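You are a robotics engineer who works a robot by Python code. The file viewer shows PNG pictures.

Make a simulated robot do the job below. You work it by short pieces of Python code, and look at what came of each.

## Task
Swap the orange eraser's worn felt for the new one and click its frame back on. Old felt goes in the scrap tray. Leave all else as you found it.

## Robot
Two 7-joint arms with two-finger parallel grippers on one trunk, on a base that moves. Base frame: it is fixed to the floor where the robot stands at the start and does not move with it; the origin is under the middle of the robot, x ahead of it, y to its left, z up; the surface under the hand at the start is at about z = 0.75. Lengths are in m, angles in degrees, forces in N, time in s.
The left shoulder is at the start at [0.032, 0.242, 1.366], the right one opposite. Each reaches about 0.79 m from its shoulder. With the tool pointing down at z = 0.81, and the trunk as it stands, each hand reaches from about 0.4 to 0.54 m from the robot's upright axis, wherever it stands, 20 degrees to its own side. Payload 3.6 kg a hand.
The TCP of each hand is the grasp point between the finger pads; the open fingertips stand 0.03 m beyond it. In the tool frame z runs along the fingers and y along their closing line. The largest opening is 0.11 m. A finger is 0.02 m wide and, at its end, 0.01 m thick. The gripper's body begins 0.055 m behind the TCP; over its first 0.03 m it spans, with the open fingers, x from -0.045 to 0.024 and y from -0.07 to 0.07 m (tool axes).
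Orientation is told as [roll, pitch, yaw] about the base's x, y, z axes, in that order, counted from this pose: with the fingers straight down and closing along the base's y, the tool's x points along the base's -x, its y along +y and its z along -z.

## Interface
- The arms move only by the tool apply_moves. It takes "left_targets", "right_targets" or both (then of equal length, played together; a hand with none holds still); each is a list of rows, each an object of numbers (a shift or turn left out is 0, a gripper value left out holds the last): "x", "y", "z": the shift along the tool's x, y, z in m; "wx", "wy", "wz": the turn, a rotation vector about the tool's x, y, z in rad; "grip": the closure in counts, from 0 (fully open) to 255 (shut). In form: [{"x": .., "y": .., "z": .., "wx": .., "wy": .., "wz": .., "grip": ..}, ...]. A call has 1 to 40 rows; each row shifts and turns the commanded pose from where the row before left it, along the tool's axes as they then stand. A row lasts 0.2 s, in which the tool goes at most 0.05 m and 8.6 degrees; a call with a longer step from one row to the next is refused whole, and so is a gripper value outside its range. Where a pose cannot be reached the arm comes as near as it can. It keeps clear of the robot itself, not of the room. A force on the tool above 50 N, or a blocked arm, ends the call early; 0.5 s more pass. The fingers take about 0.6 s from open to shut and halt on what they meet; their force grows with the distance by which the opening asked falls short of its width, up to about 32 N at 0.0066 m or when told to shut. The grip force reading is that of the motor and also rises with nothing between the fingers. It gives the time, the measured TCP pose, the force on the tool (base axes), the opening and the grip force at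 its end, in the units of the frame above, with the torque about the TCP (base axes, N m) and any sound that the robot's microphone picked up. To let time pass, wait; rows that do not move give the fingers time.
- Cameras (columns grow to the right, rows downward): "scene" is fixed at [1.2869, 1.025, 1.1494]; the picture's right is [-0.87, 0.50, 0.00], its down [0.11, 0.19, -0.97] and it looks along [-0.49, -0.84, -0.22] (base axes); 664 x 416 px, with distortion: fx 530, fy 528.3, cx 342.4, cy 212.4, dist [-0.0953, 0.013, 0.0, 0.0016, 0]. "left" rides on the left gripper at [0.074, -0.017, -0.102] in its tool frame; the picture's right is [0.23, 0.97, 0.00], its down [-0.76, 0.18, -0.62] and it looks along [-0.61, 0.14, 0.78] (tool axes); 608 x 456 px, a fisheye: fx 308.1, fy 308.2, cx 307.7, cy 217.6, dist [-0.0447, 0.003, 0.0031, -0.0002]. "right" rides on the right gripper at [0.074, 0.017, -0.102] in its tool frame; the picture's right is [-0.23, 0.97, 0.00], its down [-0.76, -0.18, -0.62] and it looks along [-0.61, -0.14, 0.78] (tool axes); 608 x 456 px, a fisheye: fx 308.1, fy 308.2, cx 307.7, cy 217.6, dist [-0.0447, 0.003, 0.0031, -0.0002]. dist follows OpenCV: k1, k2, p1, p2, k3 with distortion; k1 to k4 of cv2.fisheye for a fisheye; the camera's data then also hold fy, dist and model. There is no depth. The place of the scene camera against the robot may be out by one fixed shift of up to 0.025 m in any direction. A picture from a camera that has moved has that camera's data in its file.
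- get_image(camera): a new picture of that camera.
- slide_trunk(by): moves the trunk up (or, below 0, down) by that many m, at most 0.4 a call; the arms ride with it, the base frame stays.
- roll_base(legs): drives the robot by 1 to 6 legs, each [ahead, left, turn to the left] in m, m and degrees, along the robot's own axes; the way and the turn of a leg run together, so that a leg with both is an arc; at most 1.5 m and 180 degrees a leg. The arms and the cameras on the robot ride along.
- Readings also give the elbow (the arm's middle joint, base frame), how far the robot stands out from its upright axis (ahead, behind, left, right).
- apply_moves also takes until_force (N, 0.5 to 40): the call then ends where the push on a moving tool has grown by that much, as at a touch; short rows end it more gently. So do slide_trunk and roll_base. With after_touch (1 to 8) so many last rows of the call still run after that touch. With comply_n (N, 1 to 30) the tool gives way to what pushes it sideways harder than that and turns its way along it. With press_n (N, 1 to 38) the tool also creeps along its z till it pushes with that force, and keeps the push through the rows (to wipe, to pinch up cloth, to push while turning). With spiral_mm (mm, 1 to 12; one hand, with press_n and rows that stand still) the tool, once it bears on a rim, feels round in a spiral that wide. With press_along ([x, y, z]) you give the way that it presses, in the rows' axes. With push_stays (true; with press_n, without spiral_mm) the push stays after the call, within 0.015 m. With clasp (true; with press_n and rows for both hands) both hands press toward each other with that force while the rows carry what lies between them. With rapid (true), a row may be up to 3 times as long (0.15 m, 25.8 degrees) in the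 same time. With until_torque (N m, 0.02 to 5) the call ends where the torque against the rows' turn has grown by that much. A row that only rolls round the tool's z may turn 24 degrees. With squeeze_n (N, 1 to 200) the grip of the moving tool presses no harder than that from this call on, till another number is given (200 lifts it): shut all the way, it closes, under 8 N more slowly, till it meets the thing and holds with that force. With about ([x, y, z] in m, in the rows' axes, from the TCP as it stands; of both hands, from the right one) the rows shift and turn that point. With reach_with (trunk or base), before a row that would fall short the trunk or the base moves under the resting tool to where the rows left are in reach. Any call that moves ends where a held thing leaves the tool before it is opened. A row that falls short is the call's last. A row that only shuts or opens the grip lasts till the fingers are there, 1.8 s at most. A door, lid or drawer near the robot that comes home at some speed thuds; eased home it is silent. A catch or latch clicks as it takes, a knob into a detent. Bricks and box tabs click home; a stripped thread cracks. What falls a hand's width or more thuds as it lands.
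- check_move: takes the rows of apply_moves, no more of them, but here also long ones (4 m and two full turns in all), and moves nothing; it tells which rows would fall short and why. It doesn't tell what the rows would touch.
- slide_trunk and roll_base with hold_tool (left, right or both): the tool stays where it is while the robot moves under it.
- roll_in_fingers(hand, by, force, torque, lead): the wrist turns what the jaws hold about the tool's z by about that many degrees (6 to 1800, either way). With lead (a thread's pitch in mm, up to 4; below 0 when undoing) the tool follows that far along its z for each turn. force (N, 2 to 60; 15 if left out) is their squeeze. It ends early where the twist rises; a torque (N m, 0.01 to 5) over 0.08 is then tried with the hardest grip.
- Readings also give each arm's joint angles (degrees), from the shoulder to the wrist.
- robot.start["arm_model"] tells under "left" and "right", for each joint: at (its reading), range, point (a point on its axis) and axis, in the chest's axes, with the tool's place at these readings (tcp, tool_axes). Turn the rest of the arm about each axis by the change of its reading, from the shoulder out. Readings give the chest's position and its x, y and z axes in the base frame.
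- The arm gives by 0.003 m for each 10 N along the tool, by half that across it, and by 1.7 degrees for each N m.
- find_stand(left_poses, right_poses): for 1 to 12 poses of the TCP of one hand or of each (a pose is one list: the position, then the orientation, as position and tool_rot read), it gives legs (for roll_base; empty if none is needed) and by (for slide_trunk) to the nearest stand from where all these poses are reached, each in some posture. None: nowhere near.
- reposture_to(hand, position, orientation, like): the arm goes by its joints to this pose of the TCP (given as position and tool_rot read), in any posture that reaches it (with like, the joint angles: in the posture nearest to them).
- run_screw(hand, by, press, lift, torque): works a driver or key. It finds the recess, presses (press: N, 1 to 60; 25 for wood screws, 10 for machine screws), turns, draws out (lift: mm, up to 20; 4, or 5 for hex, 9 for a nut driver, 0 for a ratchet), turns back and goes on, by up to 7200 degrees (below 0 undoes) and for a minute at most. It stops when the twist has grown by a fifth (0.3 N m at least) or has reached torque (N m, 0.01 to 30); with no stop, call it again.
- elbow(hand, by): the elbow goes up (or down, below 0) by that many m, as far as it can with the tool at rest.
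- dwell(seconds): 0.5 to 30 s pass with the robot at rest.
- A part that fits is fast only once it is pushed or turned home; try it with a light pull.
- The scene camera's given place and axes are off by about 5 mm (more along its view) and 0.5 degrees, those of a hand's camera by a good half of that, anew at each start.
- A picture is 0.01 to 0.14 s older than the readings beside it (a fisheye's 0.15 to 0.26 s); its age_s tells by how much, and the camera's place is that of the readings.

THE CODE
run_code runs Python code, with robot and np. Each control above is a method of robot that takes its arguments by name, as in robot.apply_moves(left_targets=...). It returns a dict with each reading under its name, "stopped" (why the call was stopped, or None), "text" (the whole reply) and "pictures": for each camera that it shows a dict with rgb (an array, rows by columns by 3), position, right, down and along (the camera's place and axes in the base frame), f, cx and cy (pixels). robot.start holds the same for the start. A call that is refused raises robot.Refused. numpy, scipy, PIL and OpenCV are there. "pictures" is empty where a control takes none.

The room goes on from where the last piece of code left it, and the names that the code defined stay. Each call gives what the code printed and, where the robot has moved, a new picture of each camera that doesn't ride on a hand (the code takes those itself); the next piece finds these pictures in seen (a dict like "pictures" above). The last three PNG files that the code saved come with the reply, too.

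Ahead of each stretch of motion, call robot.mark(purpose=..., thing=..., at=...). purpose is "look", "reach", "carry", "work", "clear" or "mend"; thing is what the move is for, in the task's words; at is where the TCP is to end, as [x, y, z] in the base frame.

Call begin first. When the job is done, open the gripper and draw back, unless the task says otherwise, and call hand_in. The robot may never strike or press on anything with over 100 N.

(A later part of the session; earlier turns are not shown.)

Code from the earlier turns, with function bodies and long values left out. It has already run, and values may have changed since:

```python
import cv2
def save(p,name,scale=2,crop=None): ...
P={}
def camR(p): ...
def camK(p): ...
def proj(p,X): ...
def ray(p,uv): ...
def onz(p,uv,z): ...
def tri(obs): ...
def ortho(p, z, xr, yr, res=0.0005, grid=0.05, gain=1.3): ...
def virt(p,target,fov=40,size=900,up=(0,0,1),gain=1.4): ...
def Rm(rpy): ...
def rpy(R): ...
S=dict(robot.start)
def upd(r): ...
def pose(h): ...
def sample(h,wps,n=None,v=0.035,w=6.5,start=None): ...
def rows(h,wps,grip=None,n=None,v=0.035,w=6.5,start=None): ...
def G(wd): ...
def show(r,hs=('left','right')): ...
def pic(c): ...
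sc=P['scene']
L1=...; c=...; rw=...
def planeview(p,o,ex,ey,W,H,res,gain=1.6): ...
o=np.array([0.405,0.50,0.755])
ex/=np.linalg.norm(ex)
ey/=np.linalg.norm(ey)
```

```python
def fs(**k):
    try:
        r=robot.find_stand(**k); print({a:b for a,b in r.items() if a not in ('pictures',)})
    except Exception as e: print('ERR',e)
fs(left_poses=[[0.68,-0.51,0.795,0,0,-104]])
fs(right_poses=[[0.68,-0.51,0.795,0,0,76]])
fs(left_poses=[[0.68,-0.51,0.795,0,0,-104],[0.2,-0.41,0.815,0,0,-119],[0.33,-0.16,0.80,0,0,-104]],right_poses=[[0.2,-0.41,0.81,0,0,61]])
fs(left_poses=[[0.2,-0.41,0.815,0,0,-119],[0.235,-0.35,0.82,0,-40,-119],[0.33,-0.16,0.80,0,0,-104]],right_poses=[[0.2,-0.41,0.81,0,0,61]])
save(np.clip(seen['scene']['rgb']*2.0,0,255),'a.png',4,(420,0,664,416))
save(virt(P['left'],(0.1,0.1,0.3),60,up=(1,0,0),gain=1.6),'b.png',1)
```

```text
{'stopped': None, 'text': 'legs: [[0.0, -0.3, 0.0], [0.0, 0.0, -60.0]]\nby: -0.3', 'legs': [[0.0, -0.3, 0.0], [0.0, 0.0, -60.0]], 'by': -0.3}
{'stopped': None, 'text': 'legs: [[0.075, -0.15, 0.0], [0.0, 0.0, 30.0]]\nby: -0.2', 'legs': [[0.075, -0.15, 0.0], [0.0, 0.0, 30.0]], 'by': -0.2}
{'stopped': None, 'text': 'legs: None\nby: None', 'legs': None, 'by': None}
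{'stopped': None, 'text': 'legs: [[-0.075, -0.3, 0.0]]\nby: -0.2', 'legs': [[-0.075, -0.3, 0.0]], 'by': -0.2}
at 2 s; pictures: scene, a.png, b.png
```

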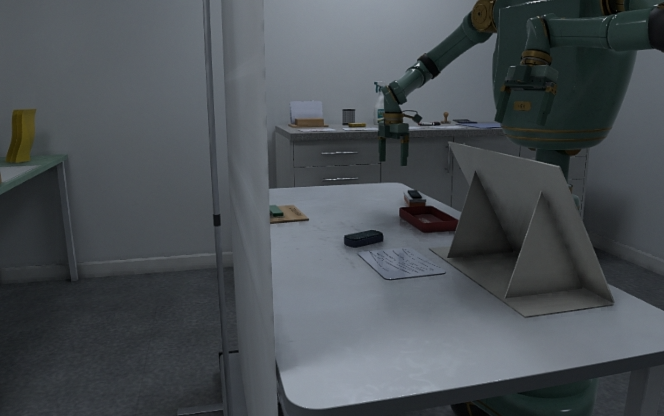

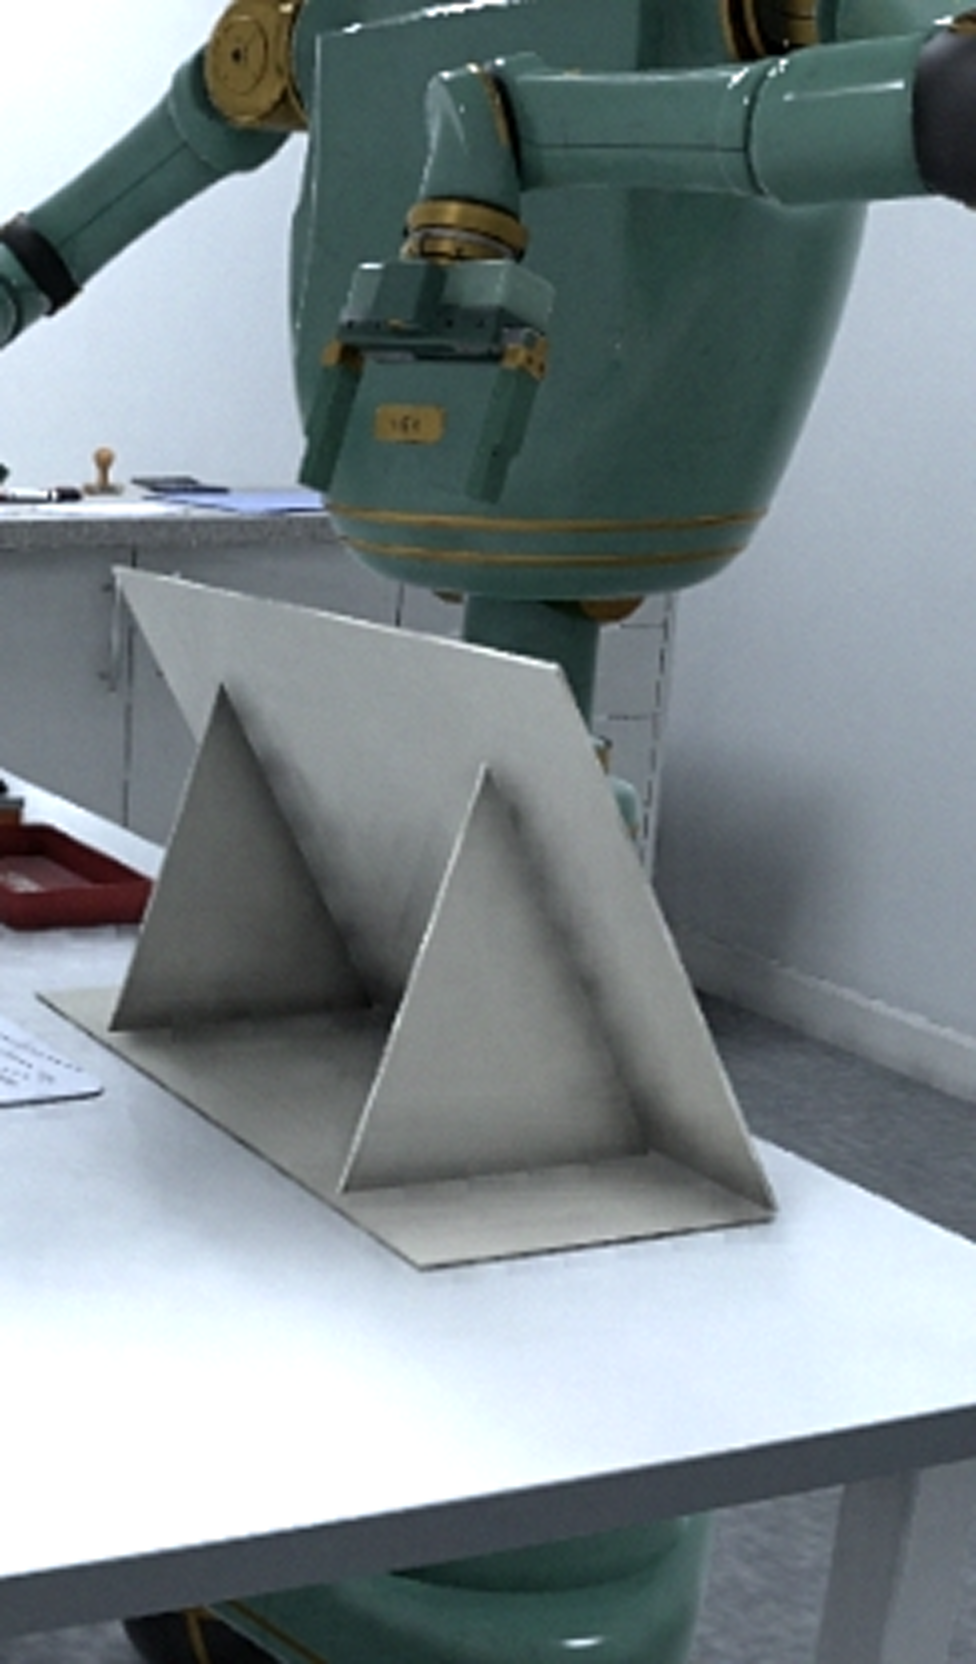

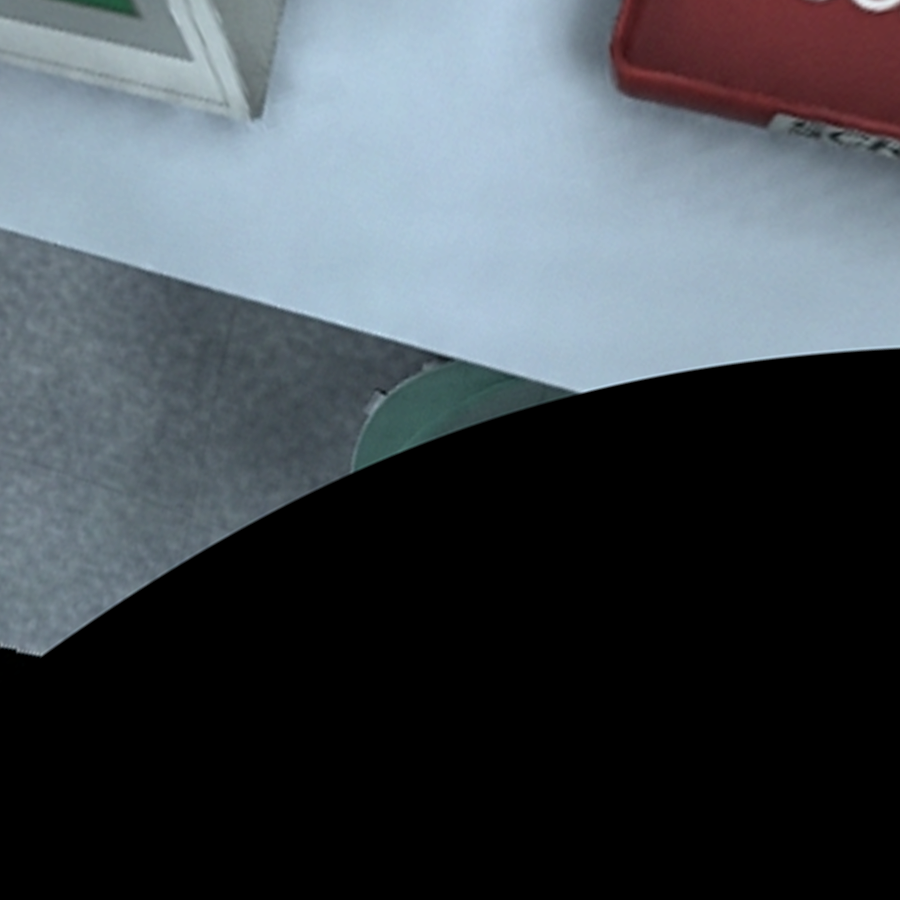

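```python
import time
t=time.time()
for x in [0.5,0.55,0.58,0.61,0.64,0.67,0.7,0.75]:
    print(x,end=' '); fs(left_poses=[[x,0.24,0.795,0,0,-90]])
print(time.time()-t)
from scipy.optimize import least_squares
AM=robot.start['arm_model']
def fk(h,q,chest=None):
    m=AM[h]; R=np.eye(3); t=np.zeros(3); pts=[]
    for i in range(7):
        p=np.array(m['point'][i]); a=np.array(m['axis'][i]); pts.append(R@p+t)
        Ri=cv2.Rodrigues(a/np.linalg.norm(a)*np.radians(q[i]-m['at'][i]))[0]
        t=t+R@(p-Ri@p); R=R@Ri
    p=R@np.array(m['tcp'])+t; Rt=R@np.array(m['tool_axes']).T
    cp,cR=chest if chest is not None else (np.array(S['chest position']),np.array(S['chest axes']).T)
    return cp+cR@p,cR@Rt,cp+np.array(pts)@cR.T
for h in ['left','right']:
    p,R,pts=fk(h,S[h+'_joint angles']); print(p,rpy(R),S[h+'_position'],S[h+'_joint angles']); print(pts.round(3))
print(S['chest position'],S['chest axes'],S['stands out'],S['trunk travel left (down, up)'])
```

```text
0.5 {'stopped': None, 'text': 'legs: []\nby: -0.2', 'legs': [], 'by': -0.2}
0.55 {'stopped': None, 'text': 'legs: []\nby: -0.3', 'legs': [], 'by': -0.3}
0.58 {'stopped': None, 'text': 'legs: []\nby: -0.3', 'legs': [], 'by': -0.3}
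0.61 {'stopped': None, 'text': 'legs: []\nby: -0.4', 'legs': [], 'by': -0.4}
0.64 {'stopped': None, 'text': 'legs: []\nby: -0.4', 'legs': [], 'by': -0.4}
0.67 {'stopped': None, 'text': 'legs: [[0.075, 0.075, 0.0]]\nby: -0.3', 'legs': [[0.075, 0.075, 0.0]], 'by': -0.3}
0.7 {'stopped': None, 'text': 'legs: [[0.075, 0.075, 0.0], [0.0, 0.0, -15.0]]\nby: -0.3', 'legs': [[0.075, 0.075, 0.0], [0.0, 0.0, -15.0]], 'by': -0.3}
0.75 {'stopped': None, 'text': 'legs: [[0.075, 0.075, 0.0], [0.0, 0.0, -30.0]]\nby: -0.3', 'legs': [[0.075, 0.075, 0.0], [0.0, 0.0, -30.0]], 'by': -0.3}
4.119465351104736
[0.32525463 0.15974936 1.08951011] [  0.09434635 -19.27821617   2.92800434] [0.3251, 0.1608, 1.0895] [65.5, 46.1, -86.1, 139.5, 86.5, -117.2, 132.7]
[[0.033 0.172 1.365]
 [0.033 0.24  1.365]
 [0.091 0.308 1.337]
 [0.246 0.445 1.261]
 [0.269 0.352 1.256]
 [0.263 0.156 1.269]
 [0.281 0.157 1.217]]
[ 0.29787915 -0.39004612  0.92768963] [-0.02318415  0.01220541  0.02921715] [0.2981, -0.3893, 0.9275] [2.0, 64.3, -31.0, 110.2, 79.2, -87.3, 58.4]
[[ 0.033 -0.175  1.365]
 [ 0.033 -0.243  1.365]
 [ 0.033 -0.327  1.325]
 [ 0.058 -0.518  1.217]
 [ 0.14  -0.492  1.174]
 [ 0.298 -0.39   1.118]
 [ 0.298 -0.39   1.063]]
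[0.013, -0.0015, 1.3659] [[0.9994, 0.0, -0.0352], [0.0, 1.0, 0.0002], [0.0352, -0.0002, 0.9994]] [0.357, 0.274, 0.509, 0.593] [-0.48, 0.284]
at 2 s; pictures: scene
```

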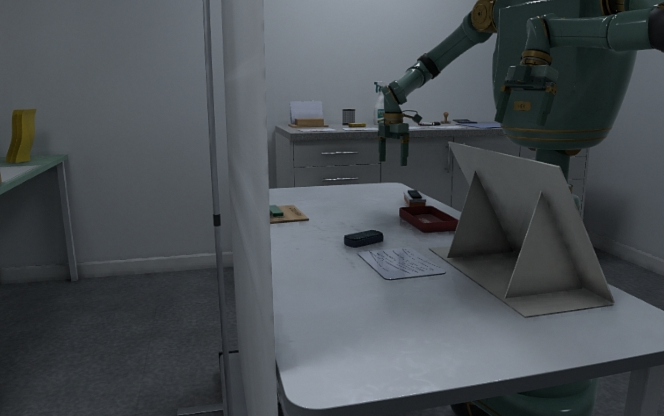

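```python
U=np.array([np.cos(np.radians(14)),-np.sin(np.radians(14))]); W=np.array([-U[1],U[0]])
def uw(X): X=np.atleast_2d(X); return np.c_[X[:,:2]@U,X[:,:2]@W].round(3)
e=onz(P['right'],[[3,140],[35,220],[72,283],[98,318]],0.755); print(e,uw(e))
e=onz(P['left'],[[330,2],[400,42],[480,108],[560,200],[590,245],[565,280]],0.755); print(e,uw(e))
# scene shift
pts=np.array([[0.2983,-0.3892+0.06,0.8976],[0.2983,-0.3892-0.06,0.8976],[0.487,0.038,0.755],[0.612,-0.378,0.757]])
obs=np.array([[404,165.5],[382.5,161],[429,248.5],[308.5,219.5]])
def f(d):
    q=dict(sc); q['position']=sc['position']+d; return np.r_[(proj(q,pts)-obs).ravel(),d*30]
s=least_squares(f,np.zeros(3)); print(s.x,s.fun.round(1)); dS=s.x
SC=dict(sc); SC['position']=sc['position']+dS
e=onz(SC,[[402,183],[300,187],[459,210],[280,385],[400,392],[660,351],[660,309]],0.755); print(e,uw(e))
def ony(p,uv,y):
    v=ray(p,uv); t=(y-p['position'][1])/v[:,1]; return p['position']+v*t[:,None]
print(ony(SC,[[536,155],[569,160],[572,188],[579,205],[580,222],[502,128],[611,128],[550,149],[492,80],[636,55]],0).round(3))
save(np.clip(P['right']['rgb']*2.0,0,255),'a.png',5,(0,110,130,440))
save(np.clip(P['scene']['rgb']*3.0,0,255),'b.png',5,(420,330,664,416))
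save(np.clip(P['scene']['rgb']*2.5,0,255),'c.png',10,(510,130,610,240))
```

```text
[[ 0.19168203 -0.83507335  0.755     ]
 [ 0.34049006 -0.87757293  0.755     ]
 [ 0.4970236  -0.91857552  0.755     ]
 [ 0.61545478 -0.94729649  0.755     ]] [[ 0.388 -0.764]
 [ 0.543 -0.769]
 [ 0.704 -0.771]
 [ 0.826 -0.77 ]]
[[ 0.18903286 -0.04348786  0.755     ]
 [ 0.20886681  0.03497443  0.755     ]
 [ 0.24436911  0.15543863  0.755     ]
 [ 0.31654243  0.40164413  0.755     ]
 [ 0.3823582   0.63124248  0.755     ]
 [ 0.49631151  0.64718898  0.755     ]] [[0.194 0.004]
 [0.194 0.084]
 [0.2   0.21 ]
 [0.21  0.466]
 [0.218 0.705]
 [0.325 0.748]]
[ 0.00609435 -0.02251424 -0.01996305] [-0.2  1.  -0.3  1.1  0.9 -0.7 -0.7 -1.   0.2 -0.7 -0.6]
[[-0.01086748 -0.75289933  0.755     ]
 [ 0.39680729 -0.88053466  0.755     ]
 [ 0.13504434 -0.24576777  0.755     ]
 [ 1.05447554  0.42795416  0.755     ]
 [ 0.9284184   0.51995022  0.755     ]
 [ 0.5320149   0.63789087  0.755     ]
 [ 0.37392983  0.54962949  0.755     ]] [[ 0.172 -0.733]
 [ 0.598 -0.758]
 [ 0.19  -0.206]
 [ 0.92   0.67 ]
 [ 0.775  0.729]
 [ 0.362  0.748]
 [ 0.23   0.624]]
[[ 0.081  0.     0.956]
 [-0.069  0.     0.933]
 [-0.096  0.     0.846]
 [-0.139  0.     0.788]
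 [-0.153  0.     0.732]
 [ 0.224  0.     1.036]
 [-0.268  0.     1.024]
 [ 0.022  0.     0.971]
 [ 0.27   0.     1.16 ]
 [-0.369  0.     1.255]]
at 2 s; pictures: a.png, b.png, c.png
```

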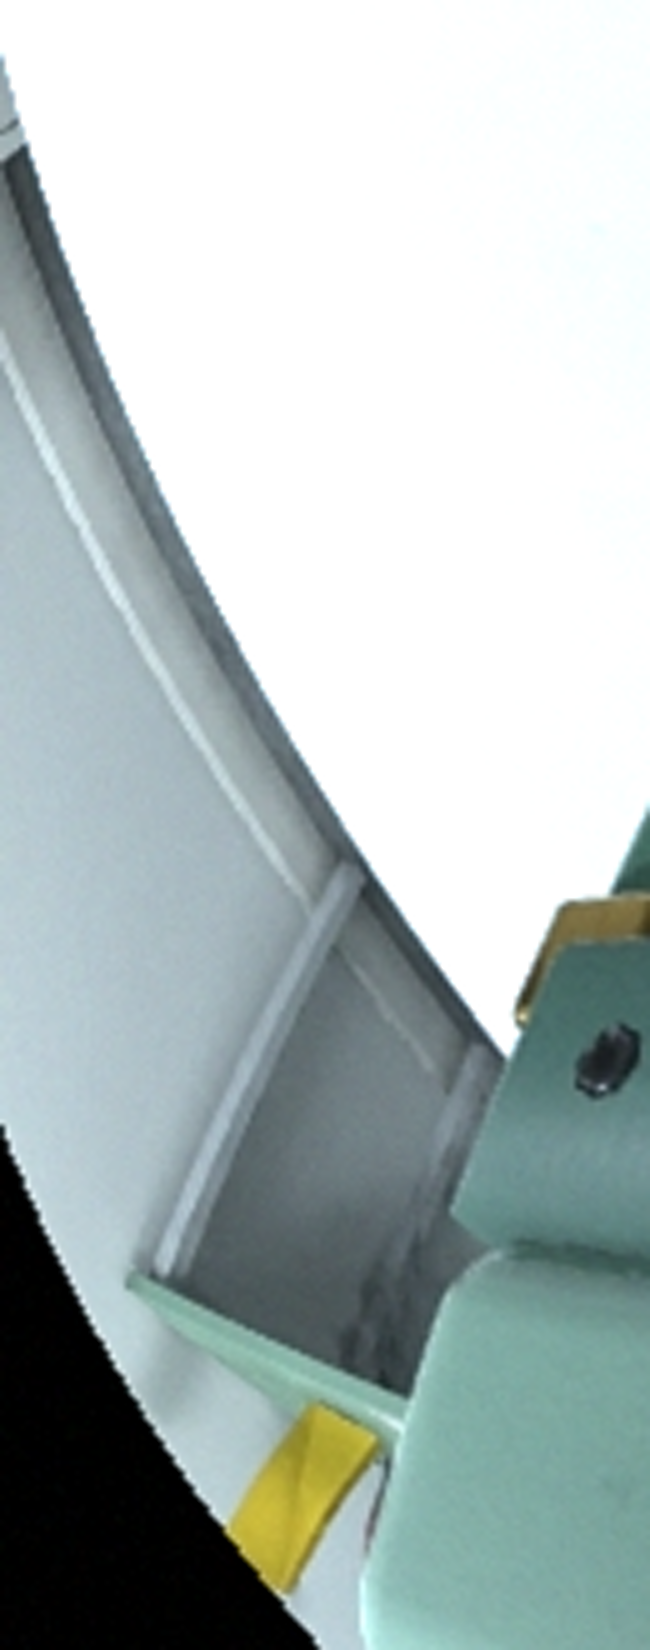

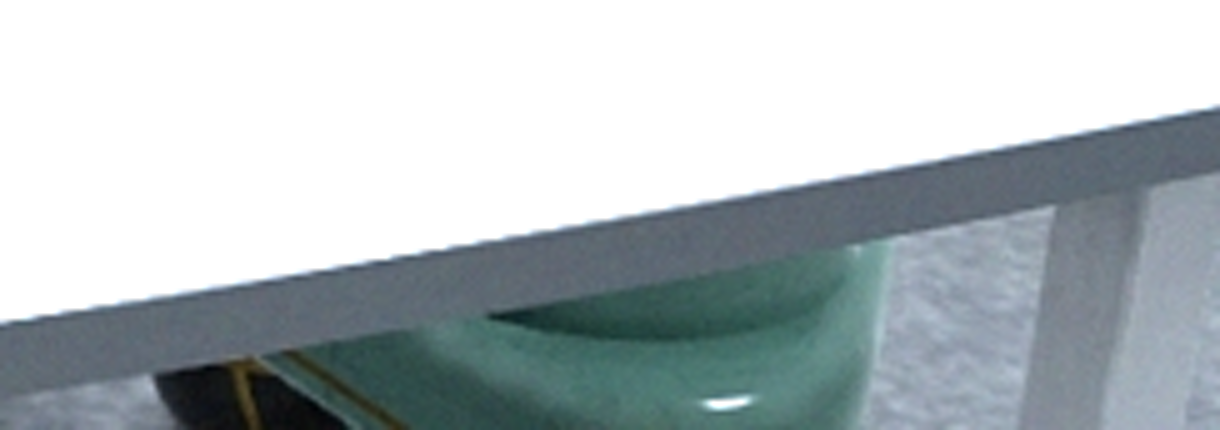

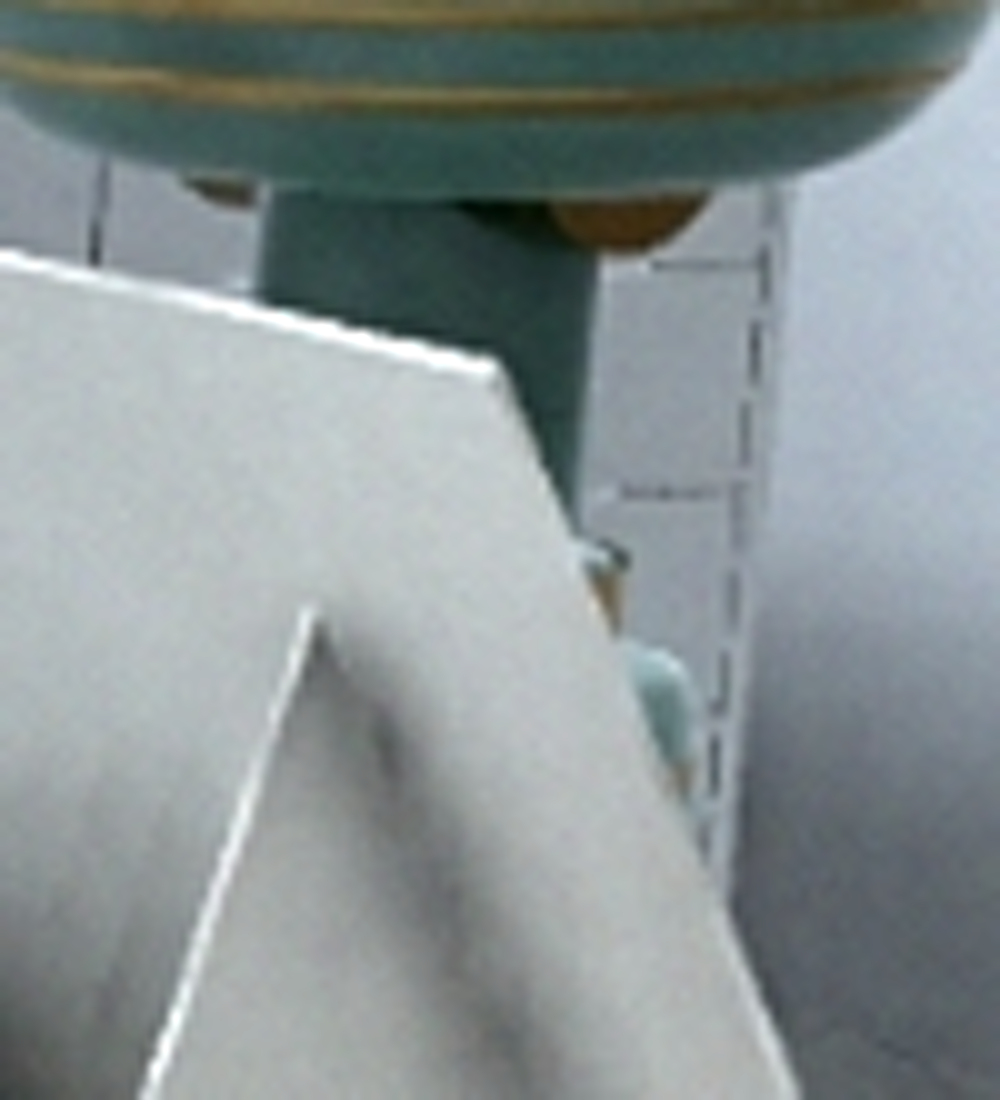

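```python
def leg_to(x,y,hd):
    x0,y0,h0=S['robot x, y, heading']; th=np.radians(hd-h0); c,s=np.cos(np.radians(h0)),np.sin(np.radians(h0))
    d=np.array([[c,s],[-s,c]])@np.array([x-x0,y-y0])
    V=np.eye(2) if abs(th)<1e-6 else np.array([[np.sin(th),-(1-np.cos(th))],[1-np.cos(th),np.sin(th)]])/th
    a=np.linalg.solve(V,d); return [float(a[0]),float(a[1]),float(hd-h0)]
lg=leg_to(-0.115,-0.24,-30); print(lg)
robot.mark(purpose='reach',thing="orange eraser's frame",at=[0.197,-0.398,0.88])
r=upd(robot.roll_base(legs=[lg])); show(r); print(r['robot x, y, heading'],r['stands out'],r['chest position'])
L2=pic('left'); R2=pic('right')
save(L2['rgb'][::-1,::-1],'a.png',2); save(R2['rgb'][::-1,::-1],'b.png',2)
```

```text
[-0.05245564508842723, -0.2606537432342344, -29.9]
t 4.9 stopped None
left ('position', [0.2439, -0.26, 1.0884]) ('tool_rot', [0.0, -19.2, -27.3]) ('ft_force', [1.2, -0.2, -0.2]) ('torque', [0.04, 0.02, 0.01]) ('width', 0.1102) ('finger_force', 0.1) ('elbow', [0.3198, 0.0248, 1.2613])
right ('position', [-0.0562, -0.7225, 0.9277]) ('tool_rot', [-0.1, 0.0, -30.2]) ('ft_force', [0.2, 0.0, 0.0]) ('torque', [-0.01, 0.01, 0.0]) ('width', 0.1099) ('finger_force', 0.0) ('elbow', [-0.3283, -0.7107, 1.219])
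[-0.1182, -0.2336, -30.3] [0.357, 0.311, 0.51, 0.592] [-0.1059, -0.2423, 1.3653]
at 5 s; pictures: scene, a.png, b.png
```

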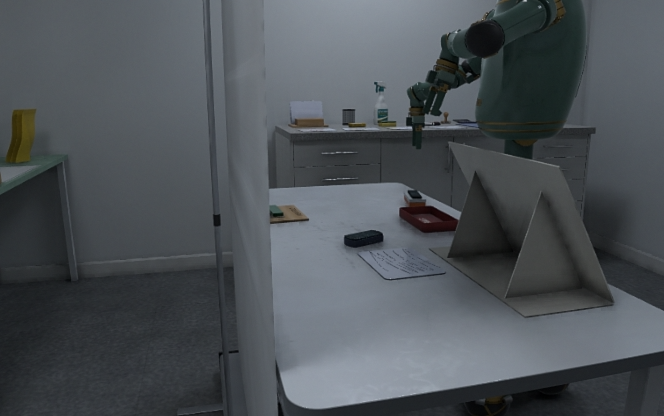

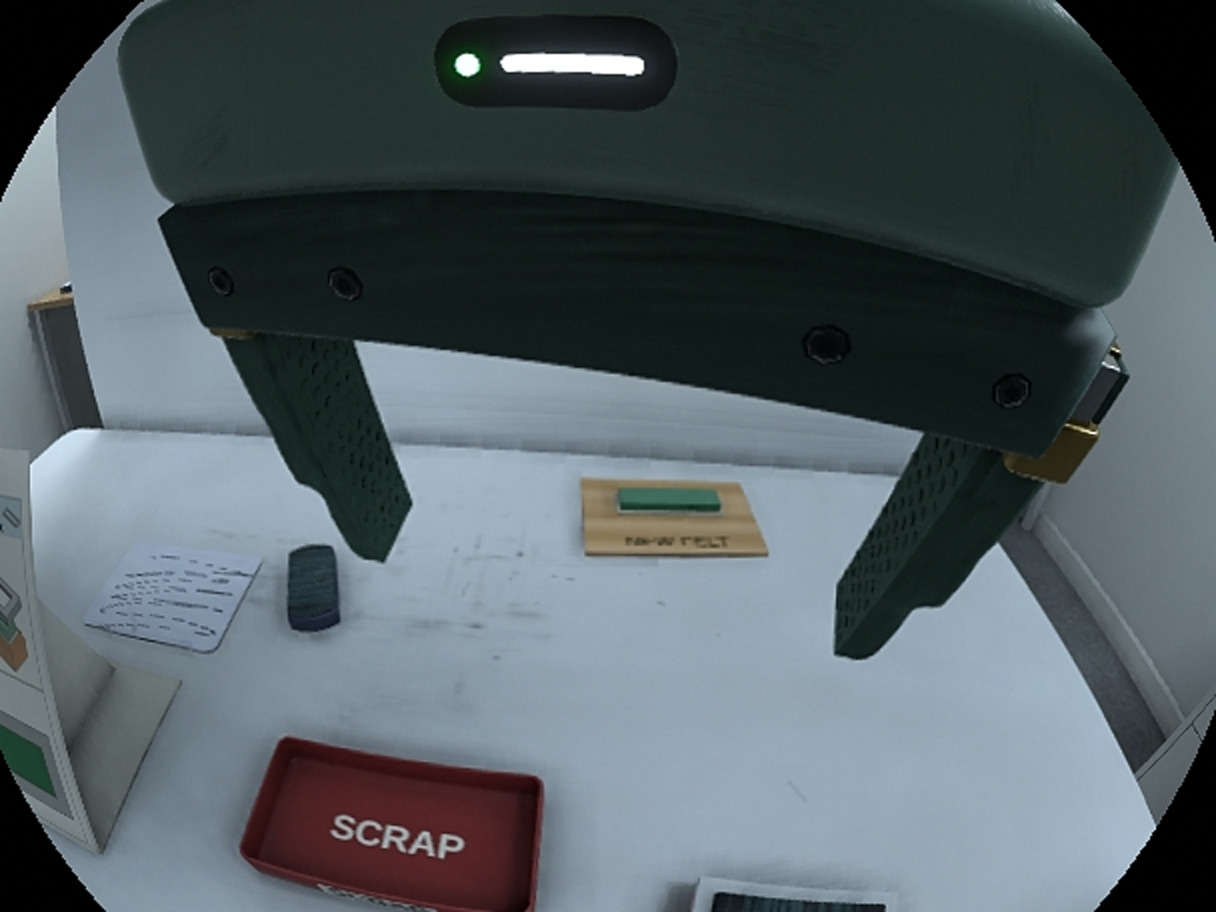

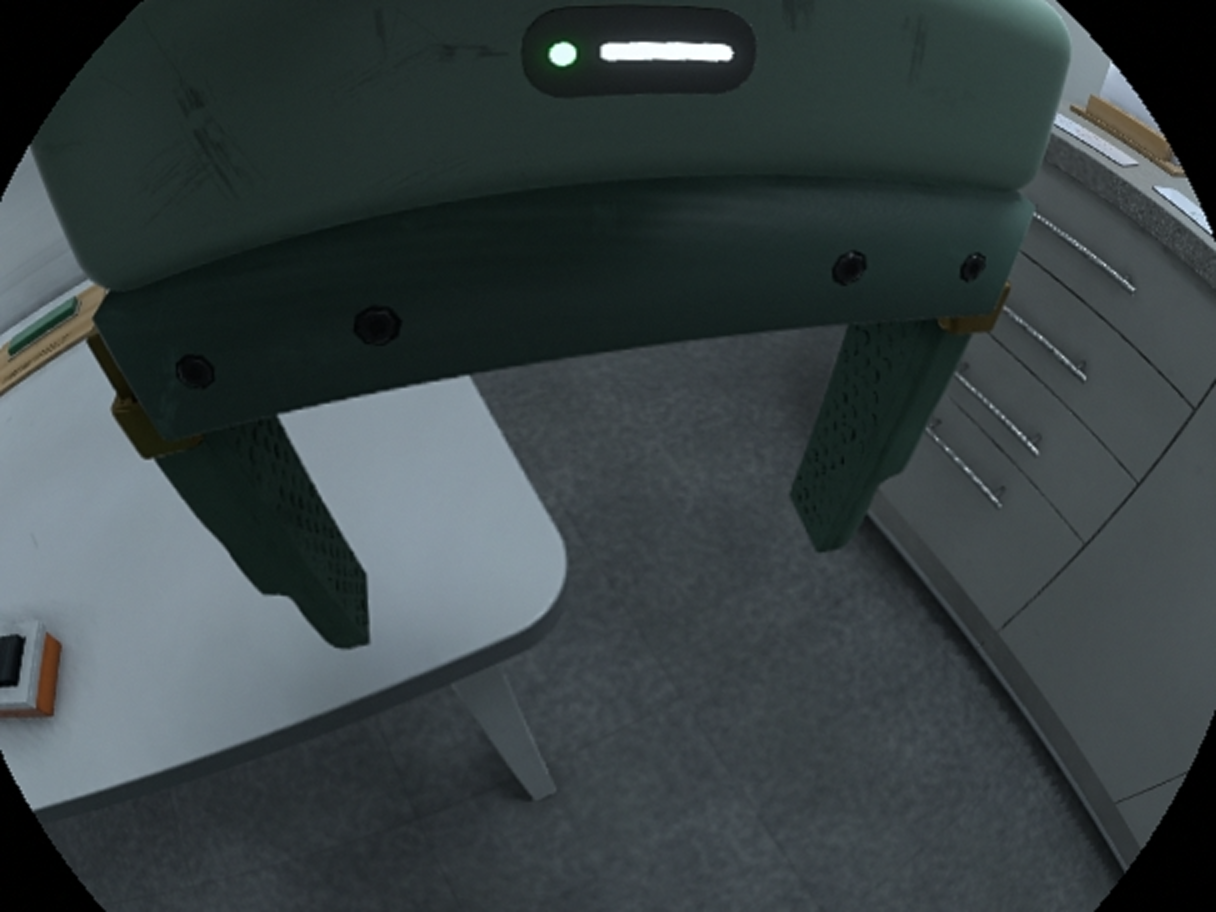

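```python
def fl(x,y): return (607-(x+0.5)/2+0.5,455-(y+0.5)/2+0.5)   # from flipped x2 picture to pixel
e=onz(R2,[fl(532,800),fl(556,793)],0.0); print('leg',e,uw(e))
e=onz(R2,[fl(40,805),fl(300,723),fl(520,628)],0.755); print('edge',e,uw(e))
e=onz(R2,[fl(870,520),fl(1120,870)],0.0); print('cabinet',e,uw(e))
print('scratch',tri([(P['left'],(21,82)),(P['right'],(241.5,116.5)),(L2,fl(798,791)),(R2,fl(34,539))]))
print('frame corner',tri([(P['left'],(52,47)),(P['right'],(346,42.5)),(L2,fl(700,877))]))
print('frame corner2',tri([(R2,fl(43,621)),(P['right'],(175.5,10.5)),(L2,fl(896,893))]))
robot.mark(purpose='reach',thing="orange eraser's worn felt",at=[0.244,-0.26,0.91])
r=upd(robot.slide_trunk(by=-0.18,hold_tool='right')); show(r); print(r['robot x, y, heading'],r['stands out'],r['chest position'],r['chest axes'],r['trunk travel left (down, up)'])
L3=pic('left'); save(L3['rgb'][::-1,::-1],'a.png',2)
```

```text
leg [[ 0.06898788 -0.68876182  0.        ]
 [ 0.0521735  -0.72681733  0.        ]] [[ 0.234 -0.652]
 [ 0.226 -0.693]]
edge [[ 0.09568517 -0.4051434   0.755     ]
 [ 0.03729606 -0.6071624   0.755     ]
 [ 0.00660418 -0.7274825   0.755     ]] [[ 0.191 -0.37 ]
 [ 0.183 -0.58 ]
 [ 0.182 -0.704]]
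cabinet [[-0.00801333 -1.58015424  0.        ]
 [-1.00876685 -1.30259471  0.        ]] [[ 0.374 -1.535]
 [-0.664 -1.508]]
scratch (array([ 0.30184941, -0.45685381,  0.75810131]), [array([0.5, 0.1]), array([-2.7, -2.5]), array([0.8, 1.9]), array([ 0.3, -0.6])])
frame corner (array([ 0.2509018 , -0.35004999,  0.78678741]), [array([0.4, 0.2]), array([-2.2, -4.2]), array([1.2, 2.2])])
frame corner2 (array([ 0.18503524, -0.47426843,  0.78212631]), [array([-0.1, -1.5]), array([-1.6, -0.9]), array([0.7, 1.6])])
t 8.2 stopped None
left ('position', [0.2461, -0.2634, 0.895]) ('tool_rot', [0.2, -16.2, -27.4]) ('ft_force', [0.2, -0.7, 0.4]) ('torque', [-0.02, -0.01, 0.0]) ('width', 0.1102) ('finger_force', 0.0) ('elbow', [0.3536, 0.0046, 1.0798])
right ('position', [-0.0562, -0.7228, 0.9285]) ('tool_rot', [-0.1, 0.0, -30.2]) ('ft_force', [-0.3, -0.7, 0.1]) ('torque', [-0.01, -0.03, 0.04]) ('width', 0.1099) ('finger_force', 0.0) ('elbow', [-0.3086, -0.7579, 1.2587])
[-0.1181, -0.2334, -30.2] [0.361, 0.311, 0.508, 0.619] [-0.0724, -0.2635, 1.1866] [[0.8545, -0.4981, -0.1474], [0.5037, 0.8639, 0.0001], [0.1273, -0.0744, 0.9891]] [-0.299, 0.464]
at 8 s; pictures: scene, a.png
```

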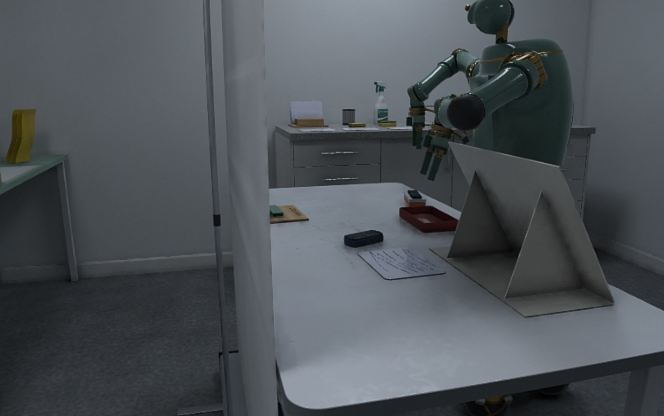

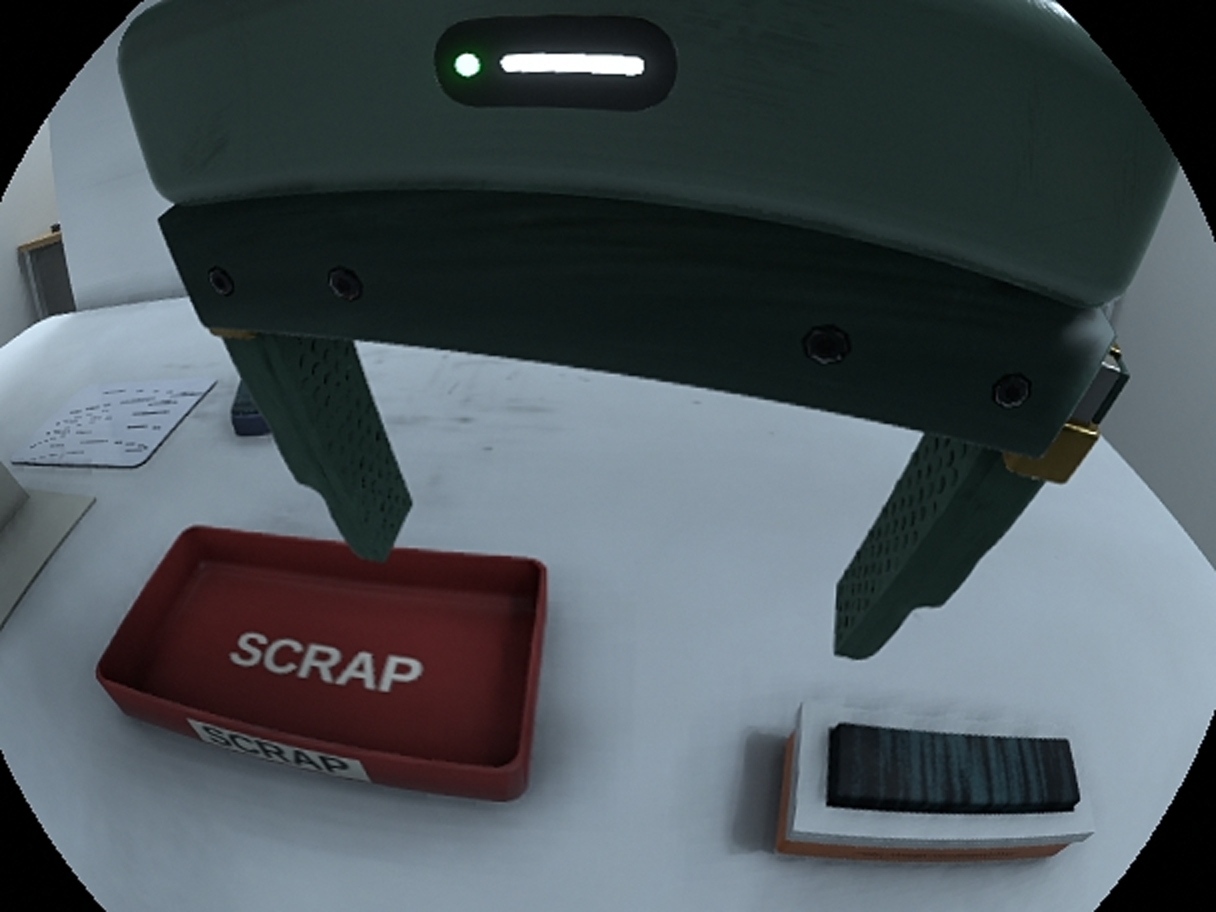

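```python
for z in (0.782,0.786,0.79):
    e=onz(L3,[fl(802,702),fl(1076,724),fl(1094,831),fl(791,830)],z); print(z,e.mean(0),np.linalg.norm(e-np.roll(e,1,0),axis=1), np.degrees(np.arctan2(*(e[0]-e[1])[[1,0]])),np.degrees(np.arctan2(*(e[3]-e[2])[[1,0]])))
C=np.array([0.194,-0.400]); YAW=62.5
def E(s,t,z,C_=None,yaw=None):
    a=np.radians(YAW if yaw is None else yaw); c=C if C_ is None else C_
    return np.array([c[0]+s*np.cos(a)+t*np.sin(a),c[1]+s*np.sin(a)-t*np.cos(a),z])  # s: to robot's left, t: ahead
n=17
rr=rows('right',[(E(-0.01,0,0.865),(0,0,YAW))],n=n,grip=G(0.08))
rl=rows('left',[(E(0.095,0,0.865),(0,-50,YAW-180))],n=n,grip=G(0.0))
print(robot.check_move(left_targets=rl,right_targets=rr)['text'])
rr2=rr+rows('right',[(E(-0.01,0,0.81),(0,0,YAW))],n=3,start=(E(-0.01,0,0.865),Rm((0,0,YAW))))
rl2=rl+rows('left',[(E(0.044,0,0.82),(0,-50,YAW-180))],n=3,start=(E(0.095,0,0.865),Rm((0,-50,YAW-180))))
print(robot.check_move(left_targets=rl2,right_targets=rr2)['text'])
print(S['left_joint angles'],S['right_joint angles'])
save(virt(L3,E(0,0,0.78),45,1200),'a.png',1)
```

```text
0.782 [ 0.18833779 -0.4011306   0.782     ] [0.05573507 0.14203012 0.05683155 0.14029762] 61.927257592218055 61.507418057034265
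0.786 [ 0.18751563 -0.39765589  0.786     ] [0.05456723 0.1390541  0.05564074 0.13735791] 61.92725759221808 61.50741805703425
0.79 [ 0.18669346 -0.39418118  0.79      ] [0.0533994  0.13607809 0.05444992 0.1344182 ] 61.9272575922181 61.50741805703425
left hand would fall short: row 2, 3, 4 (row 2: joint 4 at its end (1 is at the shoulder); short by 0.003 m and 6.0 degrees; another posture of the arm reaches the last pose; with reach_with the robot looks for a place from which the rows are in reach)
left hand would fall short: row 2, 3, 4 (row 2: joint 4 at its end (1 is at the shoulder); short by 0.003 m and 6.0 degrees; another posture of the arm reaches the last pose; with reach_with the robot looks for a place from which the rows are in reach)
[72.6, 46.1, -91.8, 143.6, 86.3, -117.2, 138.4] [8.8, 106.3, -25.2, 136.7, 103.3, -72.1, 64.7]
at 8 s; pictures: scene, a.png
```

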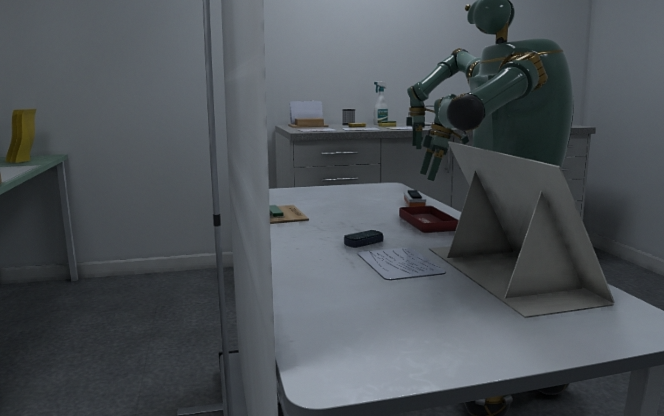

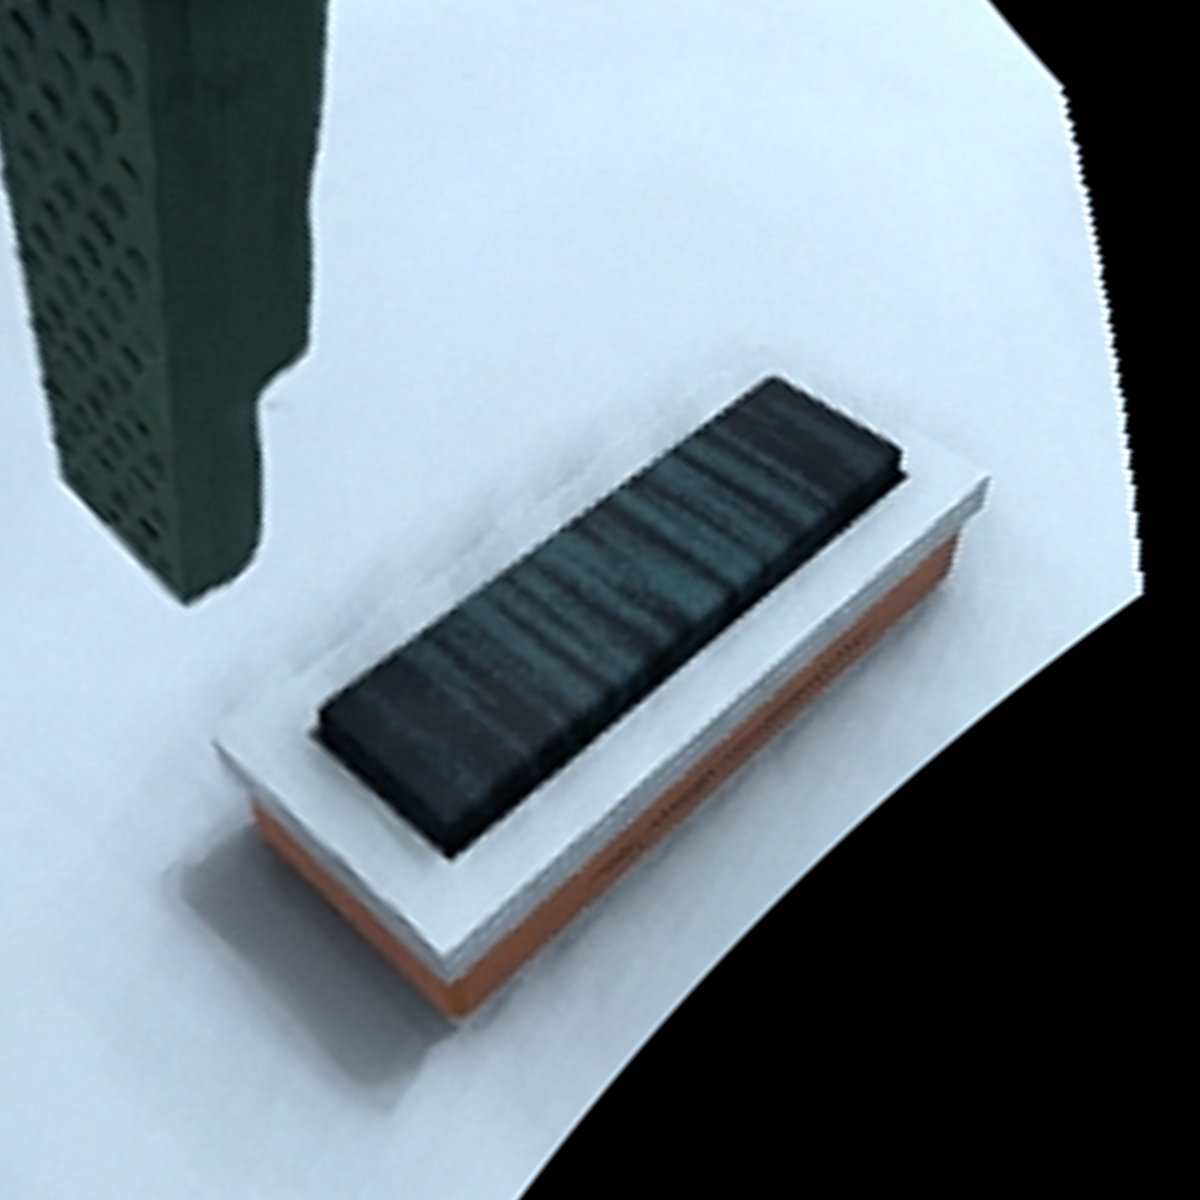

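```python
C=np.array([0.190,-0.398]); YAW=61.8
n=17
rr=rows('right',[(E(-0.01,0,0.865),(0,0,YAW))],n=n,grip=G(0.08))
rl=rows('left',[(E(0.11,0.005,0.88),(0,-20,-65)),(E(0.09,0,0.862),(0,-50,YAW-180))],n=n,grip=G(0.0))
c=robot.check_move(left_targets=rl,right_targets=rr)['text']; print(c)
if 'fall short' not in c:
    robot.mark(purpose='reach',thing="orange eraser's frame",at=E(-0.01,0,0.865).tolist())
    r=upd(robot.apply_moves(left_targets=rl,right_targets=rr)); show(r)
    print(S['left_joint angles'],S['right_joint angles'],S['chest position'])
    L4=pic('left'); R4=pic('right')
    save(L4['rgb'][::-1,::-1],'a.png',2); save(R4['rgb'][::-1,::-1],'b.png',2)
```

```text
every row is in reach
t 12.2 stopped None
left ('position', [0.2344, -0.3178, 0.8623]) ('tool_rot', [0.3, -50.1, -118.1]) ('ft_force', [0.2, 0.0, 0.7]) ('torque', [0.01, 0.0, 0.0]) ('width', 0.0) ('finger_force', 25.4) ('elbow', [0.326, 0.0846, 1.0794])
right ('position', [0.1858, -0.4061, 0.8636]) ('tool_rot', [0.1, 0.2, 61.6]) ('ft_force', [0.0, 0.2, 1.0]) ('torque', [0.01, -0.01, 0.01]) ('width', 0.0802) ('finger_force', 0.1) ('elbow', [0.0115, -0.6268, 0.9814])
  > left joints allow a turn about the tool's z of: [140.0, -200.0]
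  > right joints allow a turn about the tool's z of: [130.0, -230.0]
[63.9, 60.4, -92.7, 124.6, 94.2, -33.0, -30.0] [56.5, 10.5, -73.4, 110.3, 105.7, -139.7, 49.0] [-0.0704, -0.2636, 1.1857]
at 12 s; pictures: scene, a.png, b.png
```

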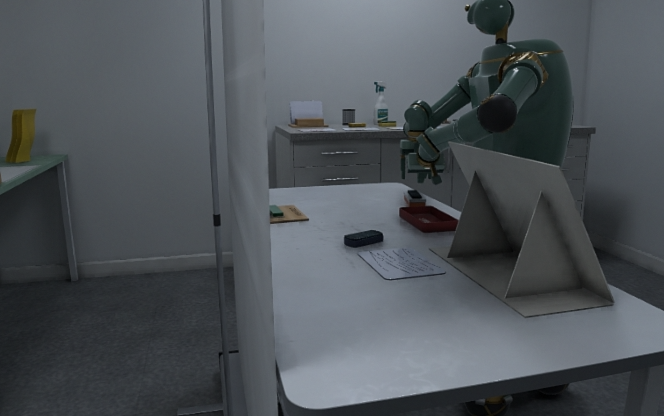

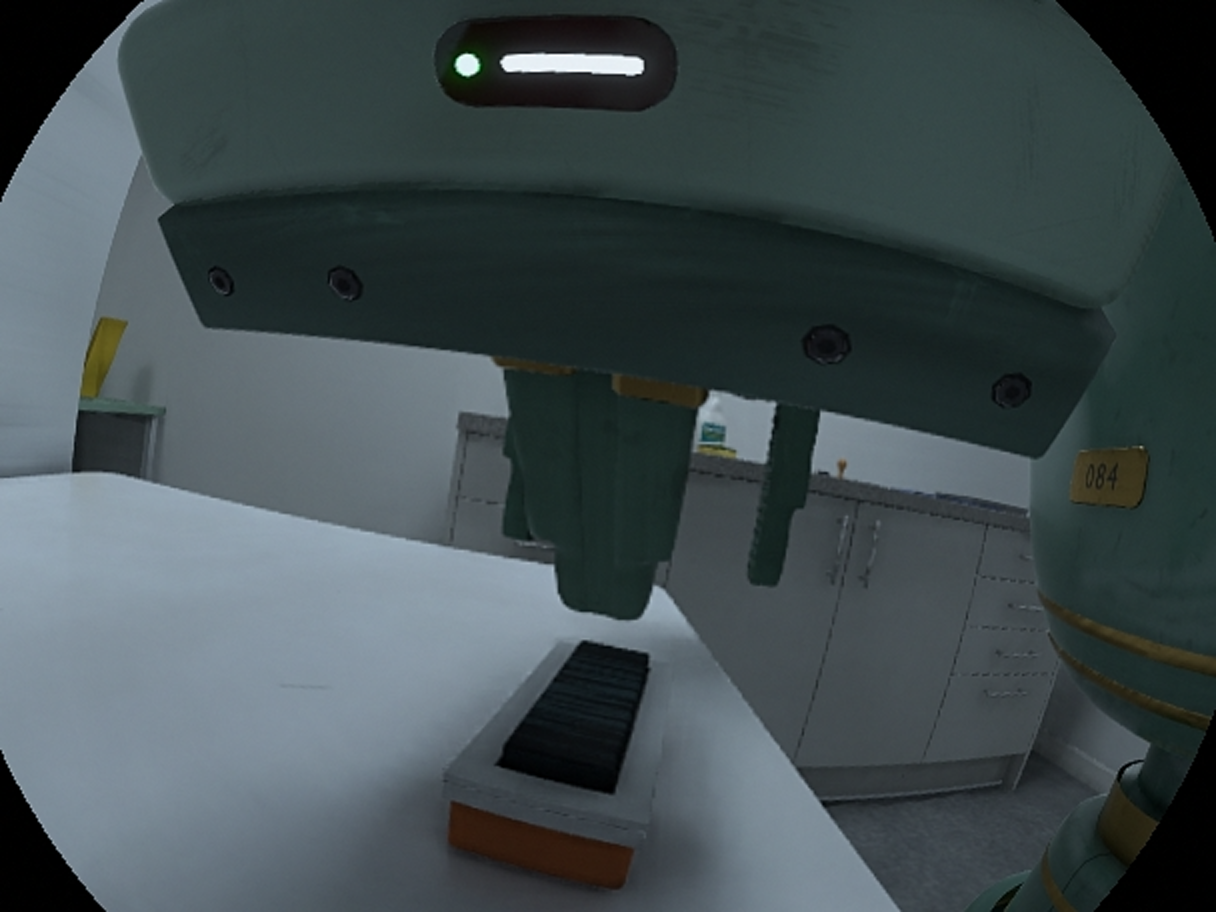

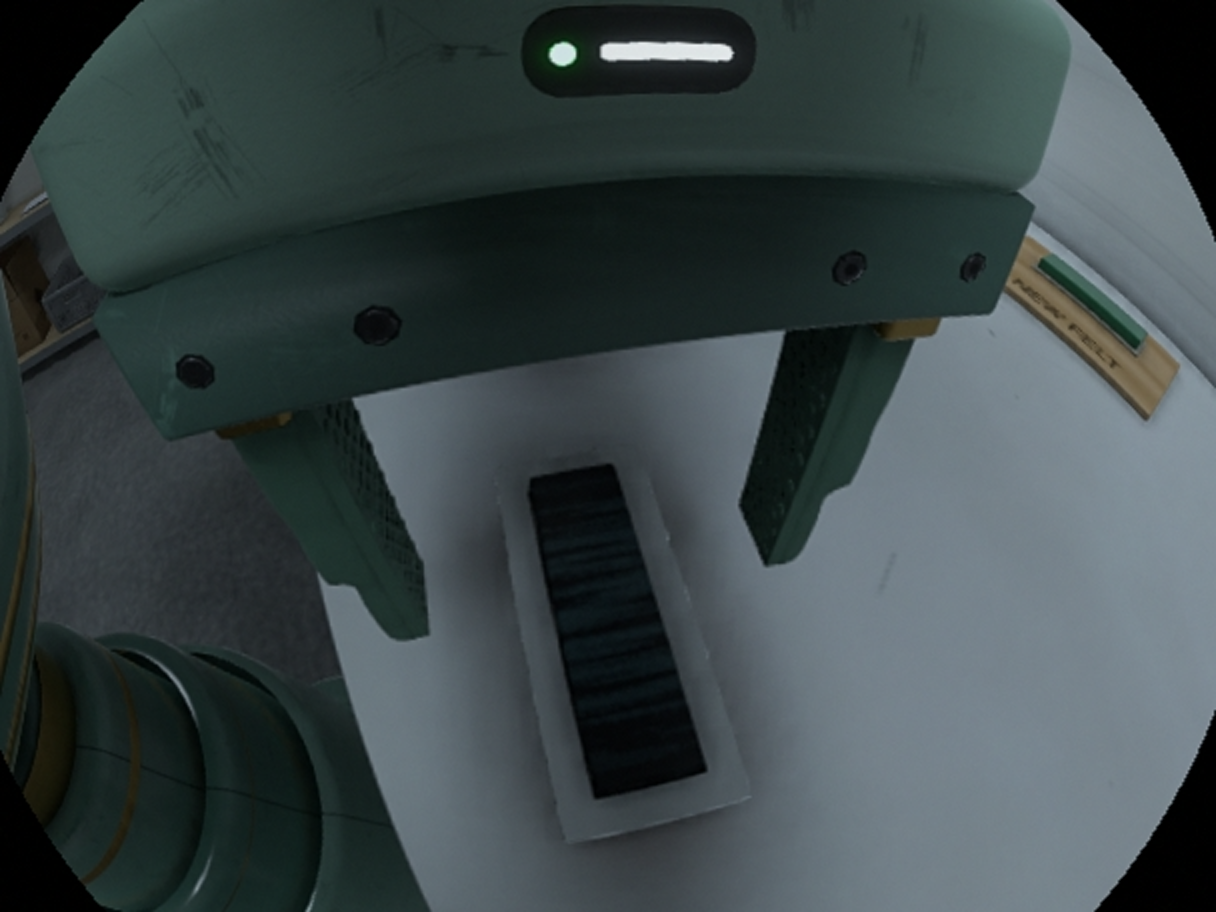

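```python
def zoom(p,x0,y0,x1,y1,sc=6,gam=0.7,lines=None,pts=None,lo=0,hi=None):
    # window in flipped x1 coordinates
    im=np.asarray(p['rgb'])[::-1,::-1][y0:y1,x0:x1].astype(np.float32)
    hi=hi or np.percentile(im,99.7)
    im=255*np.clip((im-lo)/(hi-lo),0,1)**gam
    im=np.clip(cv2.resize(im,None,fx=sc,fy=sc,interpolation=cv2.INTER_CUBIC),0,255).astype(np.uint8).copy()
    def tz(uv): return np.c_[(607-uv[:,0]-x0+0.5)*sc-0.5,(455-uv[:,1]-y0+0.5)*sc-0.5]
    for a,b,col in (lines or []):
        X=np.linspace(a,b,25); q=tz(proj(p,X))
        for k in q: cv2.circle(im,(int(round(k[0])),int(round(k[1]))),1,col,-1)
    if pts is not None:
        for k in tz(proj(p,np.array(pts))): cv2.drawMarker(im,(int(round(k[0])),int(round(k[1]))),(255,0,0),0,9,1)
    return im
def zp(x0,y0,sc): return lambda x,y:(607-(x0+(x+0.5)/sc-0.5),455-(y0+(y+0.5)/sc-0.5))
save(zoom(L4,210,250,410,456,6),'a.png',1)
save(zoom(R4,185,210,415,430,6),'b.png',1)
save(zoom(L3,375,280,560,440,7,gam=1),'c.png',1)
```

```text
at 12 s; pictures: a.png, b.png, c.png
```

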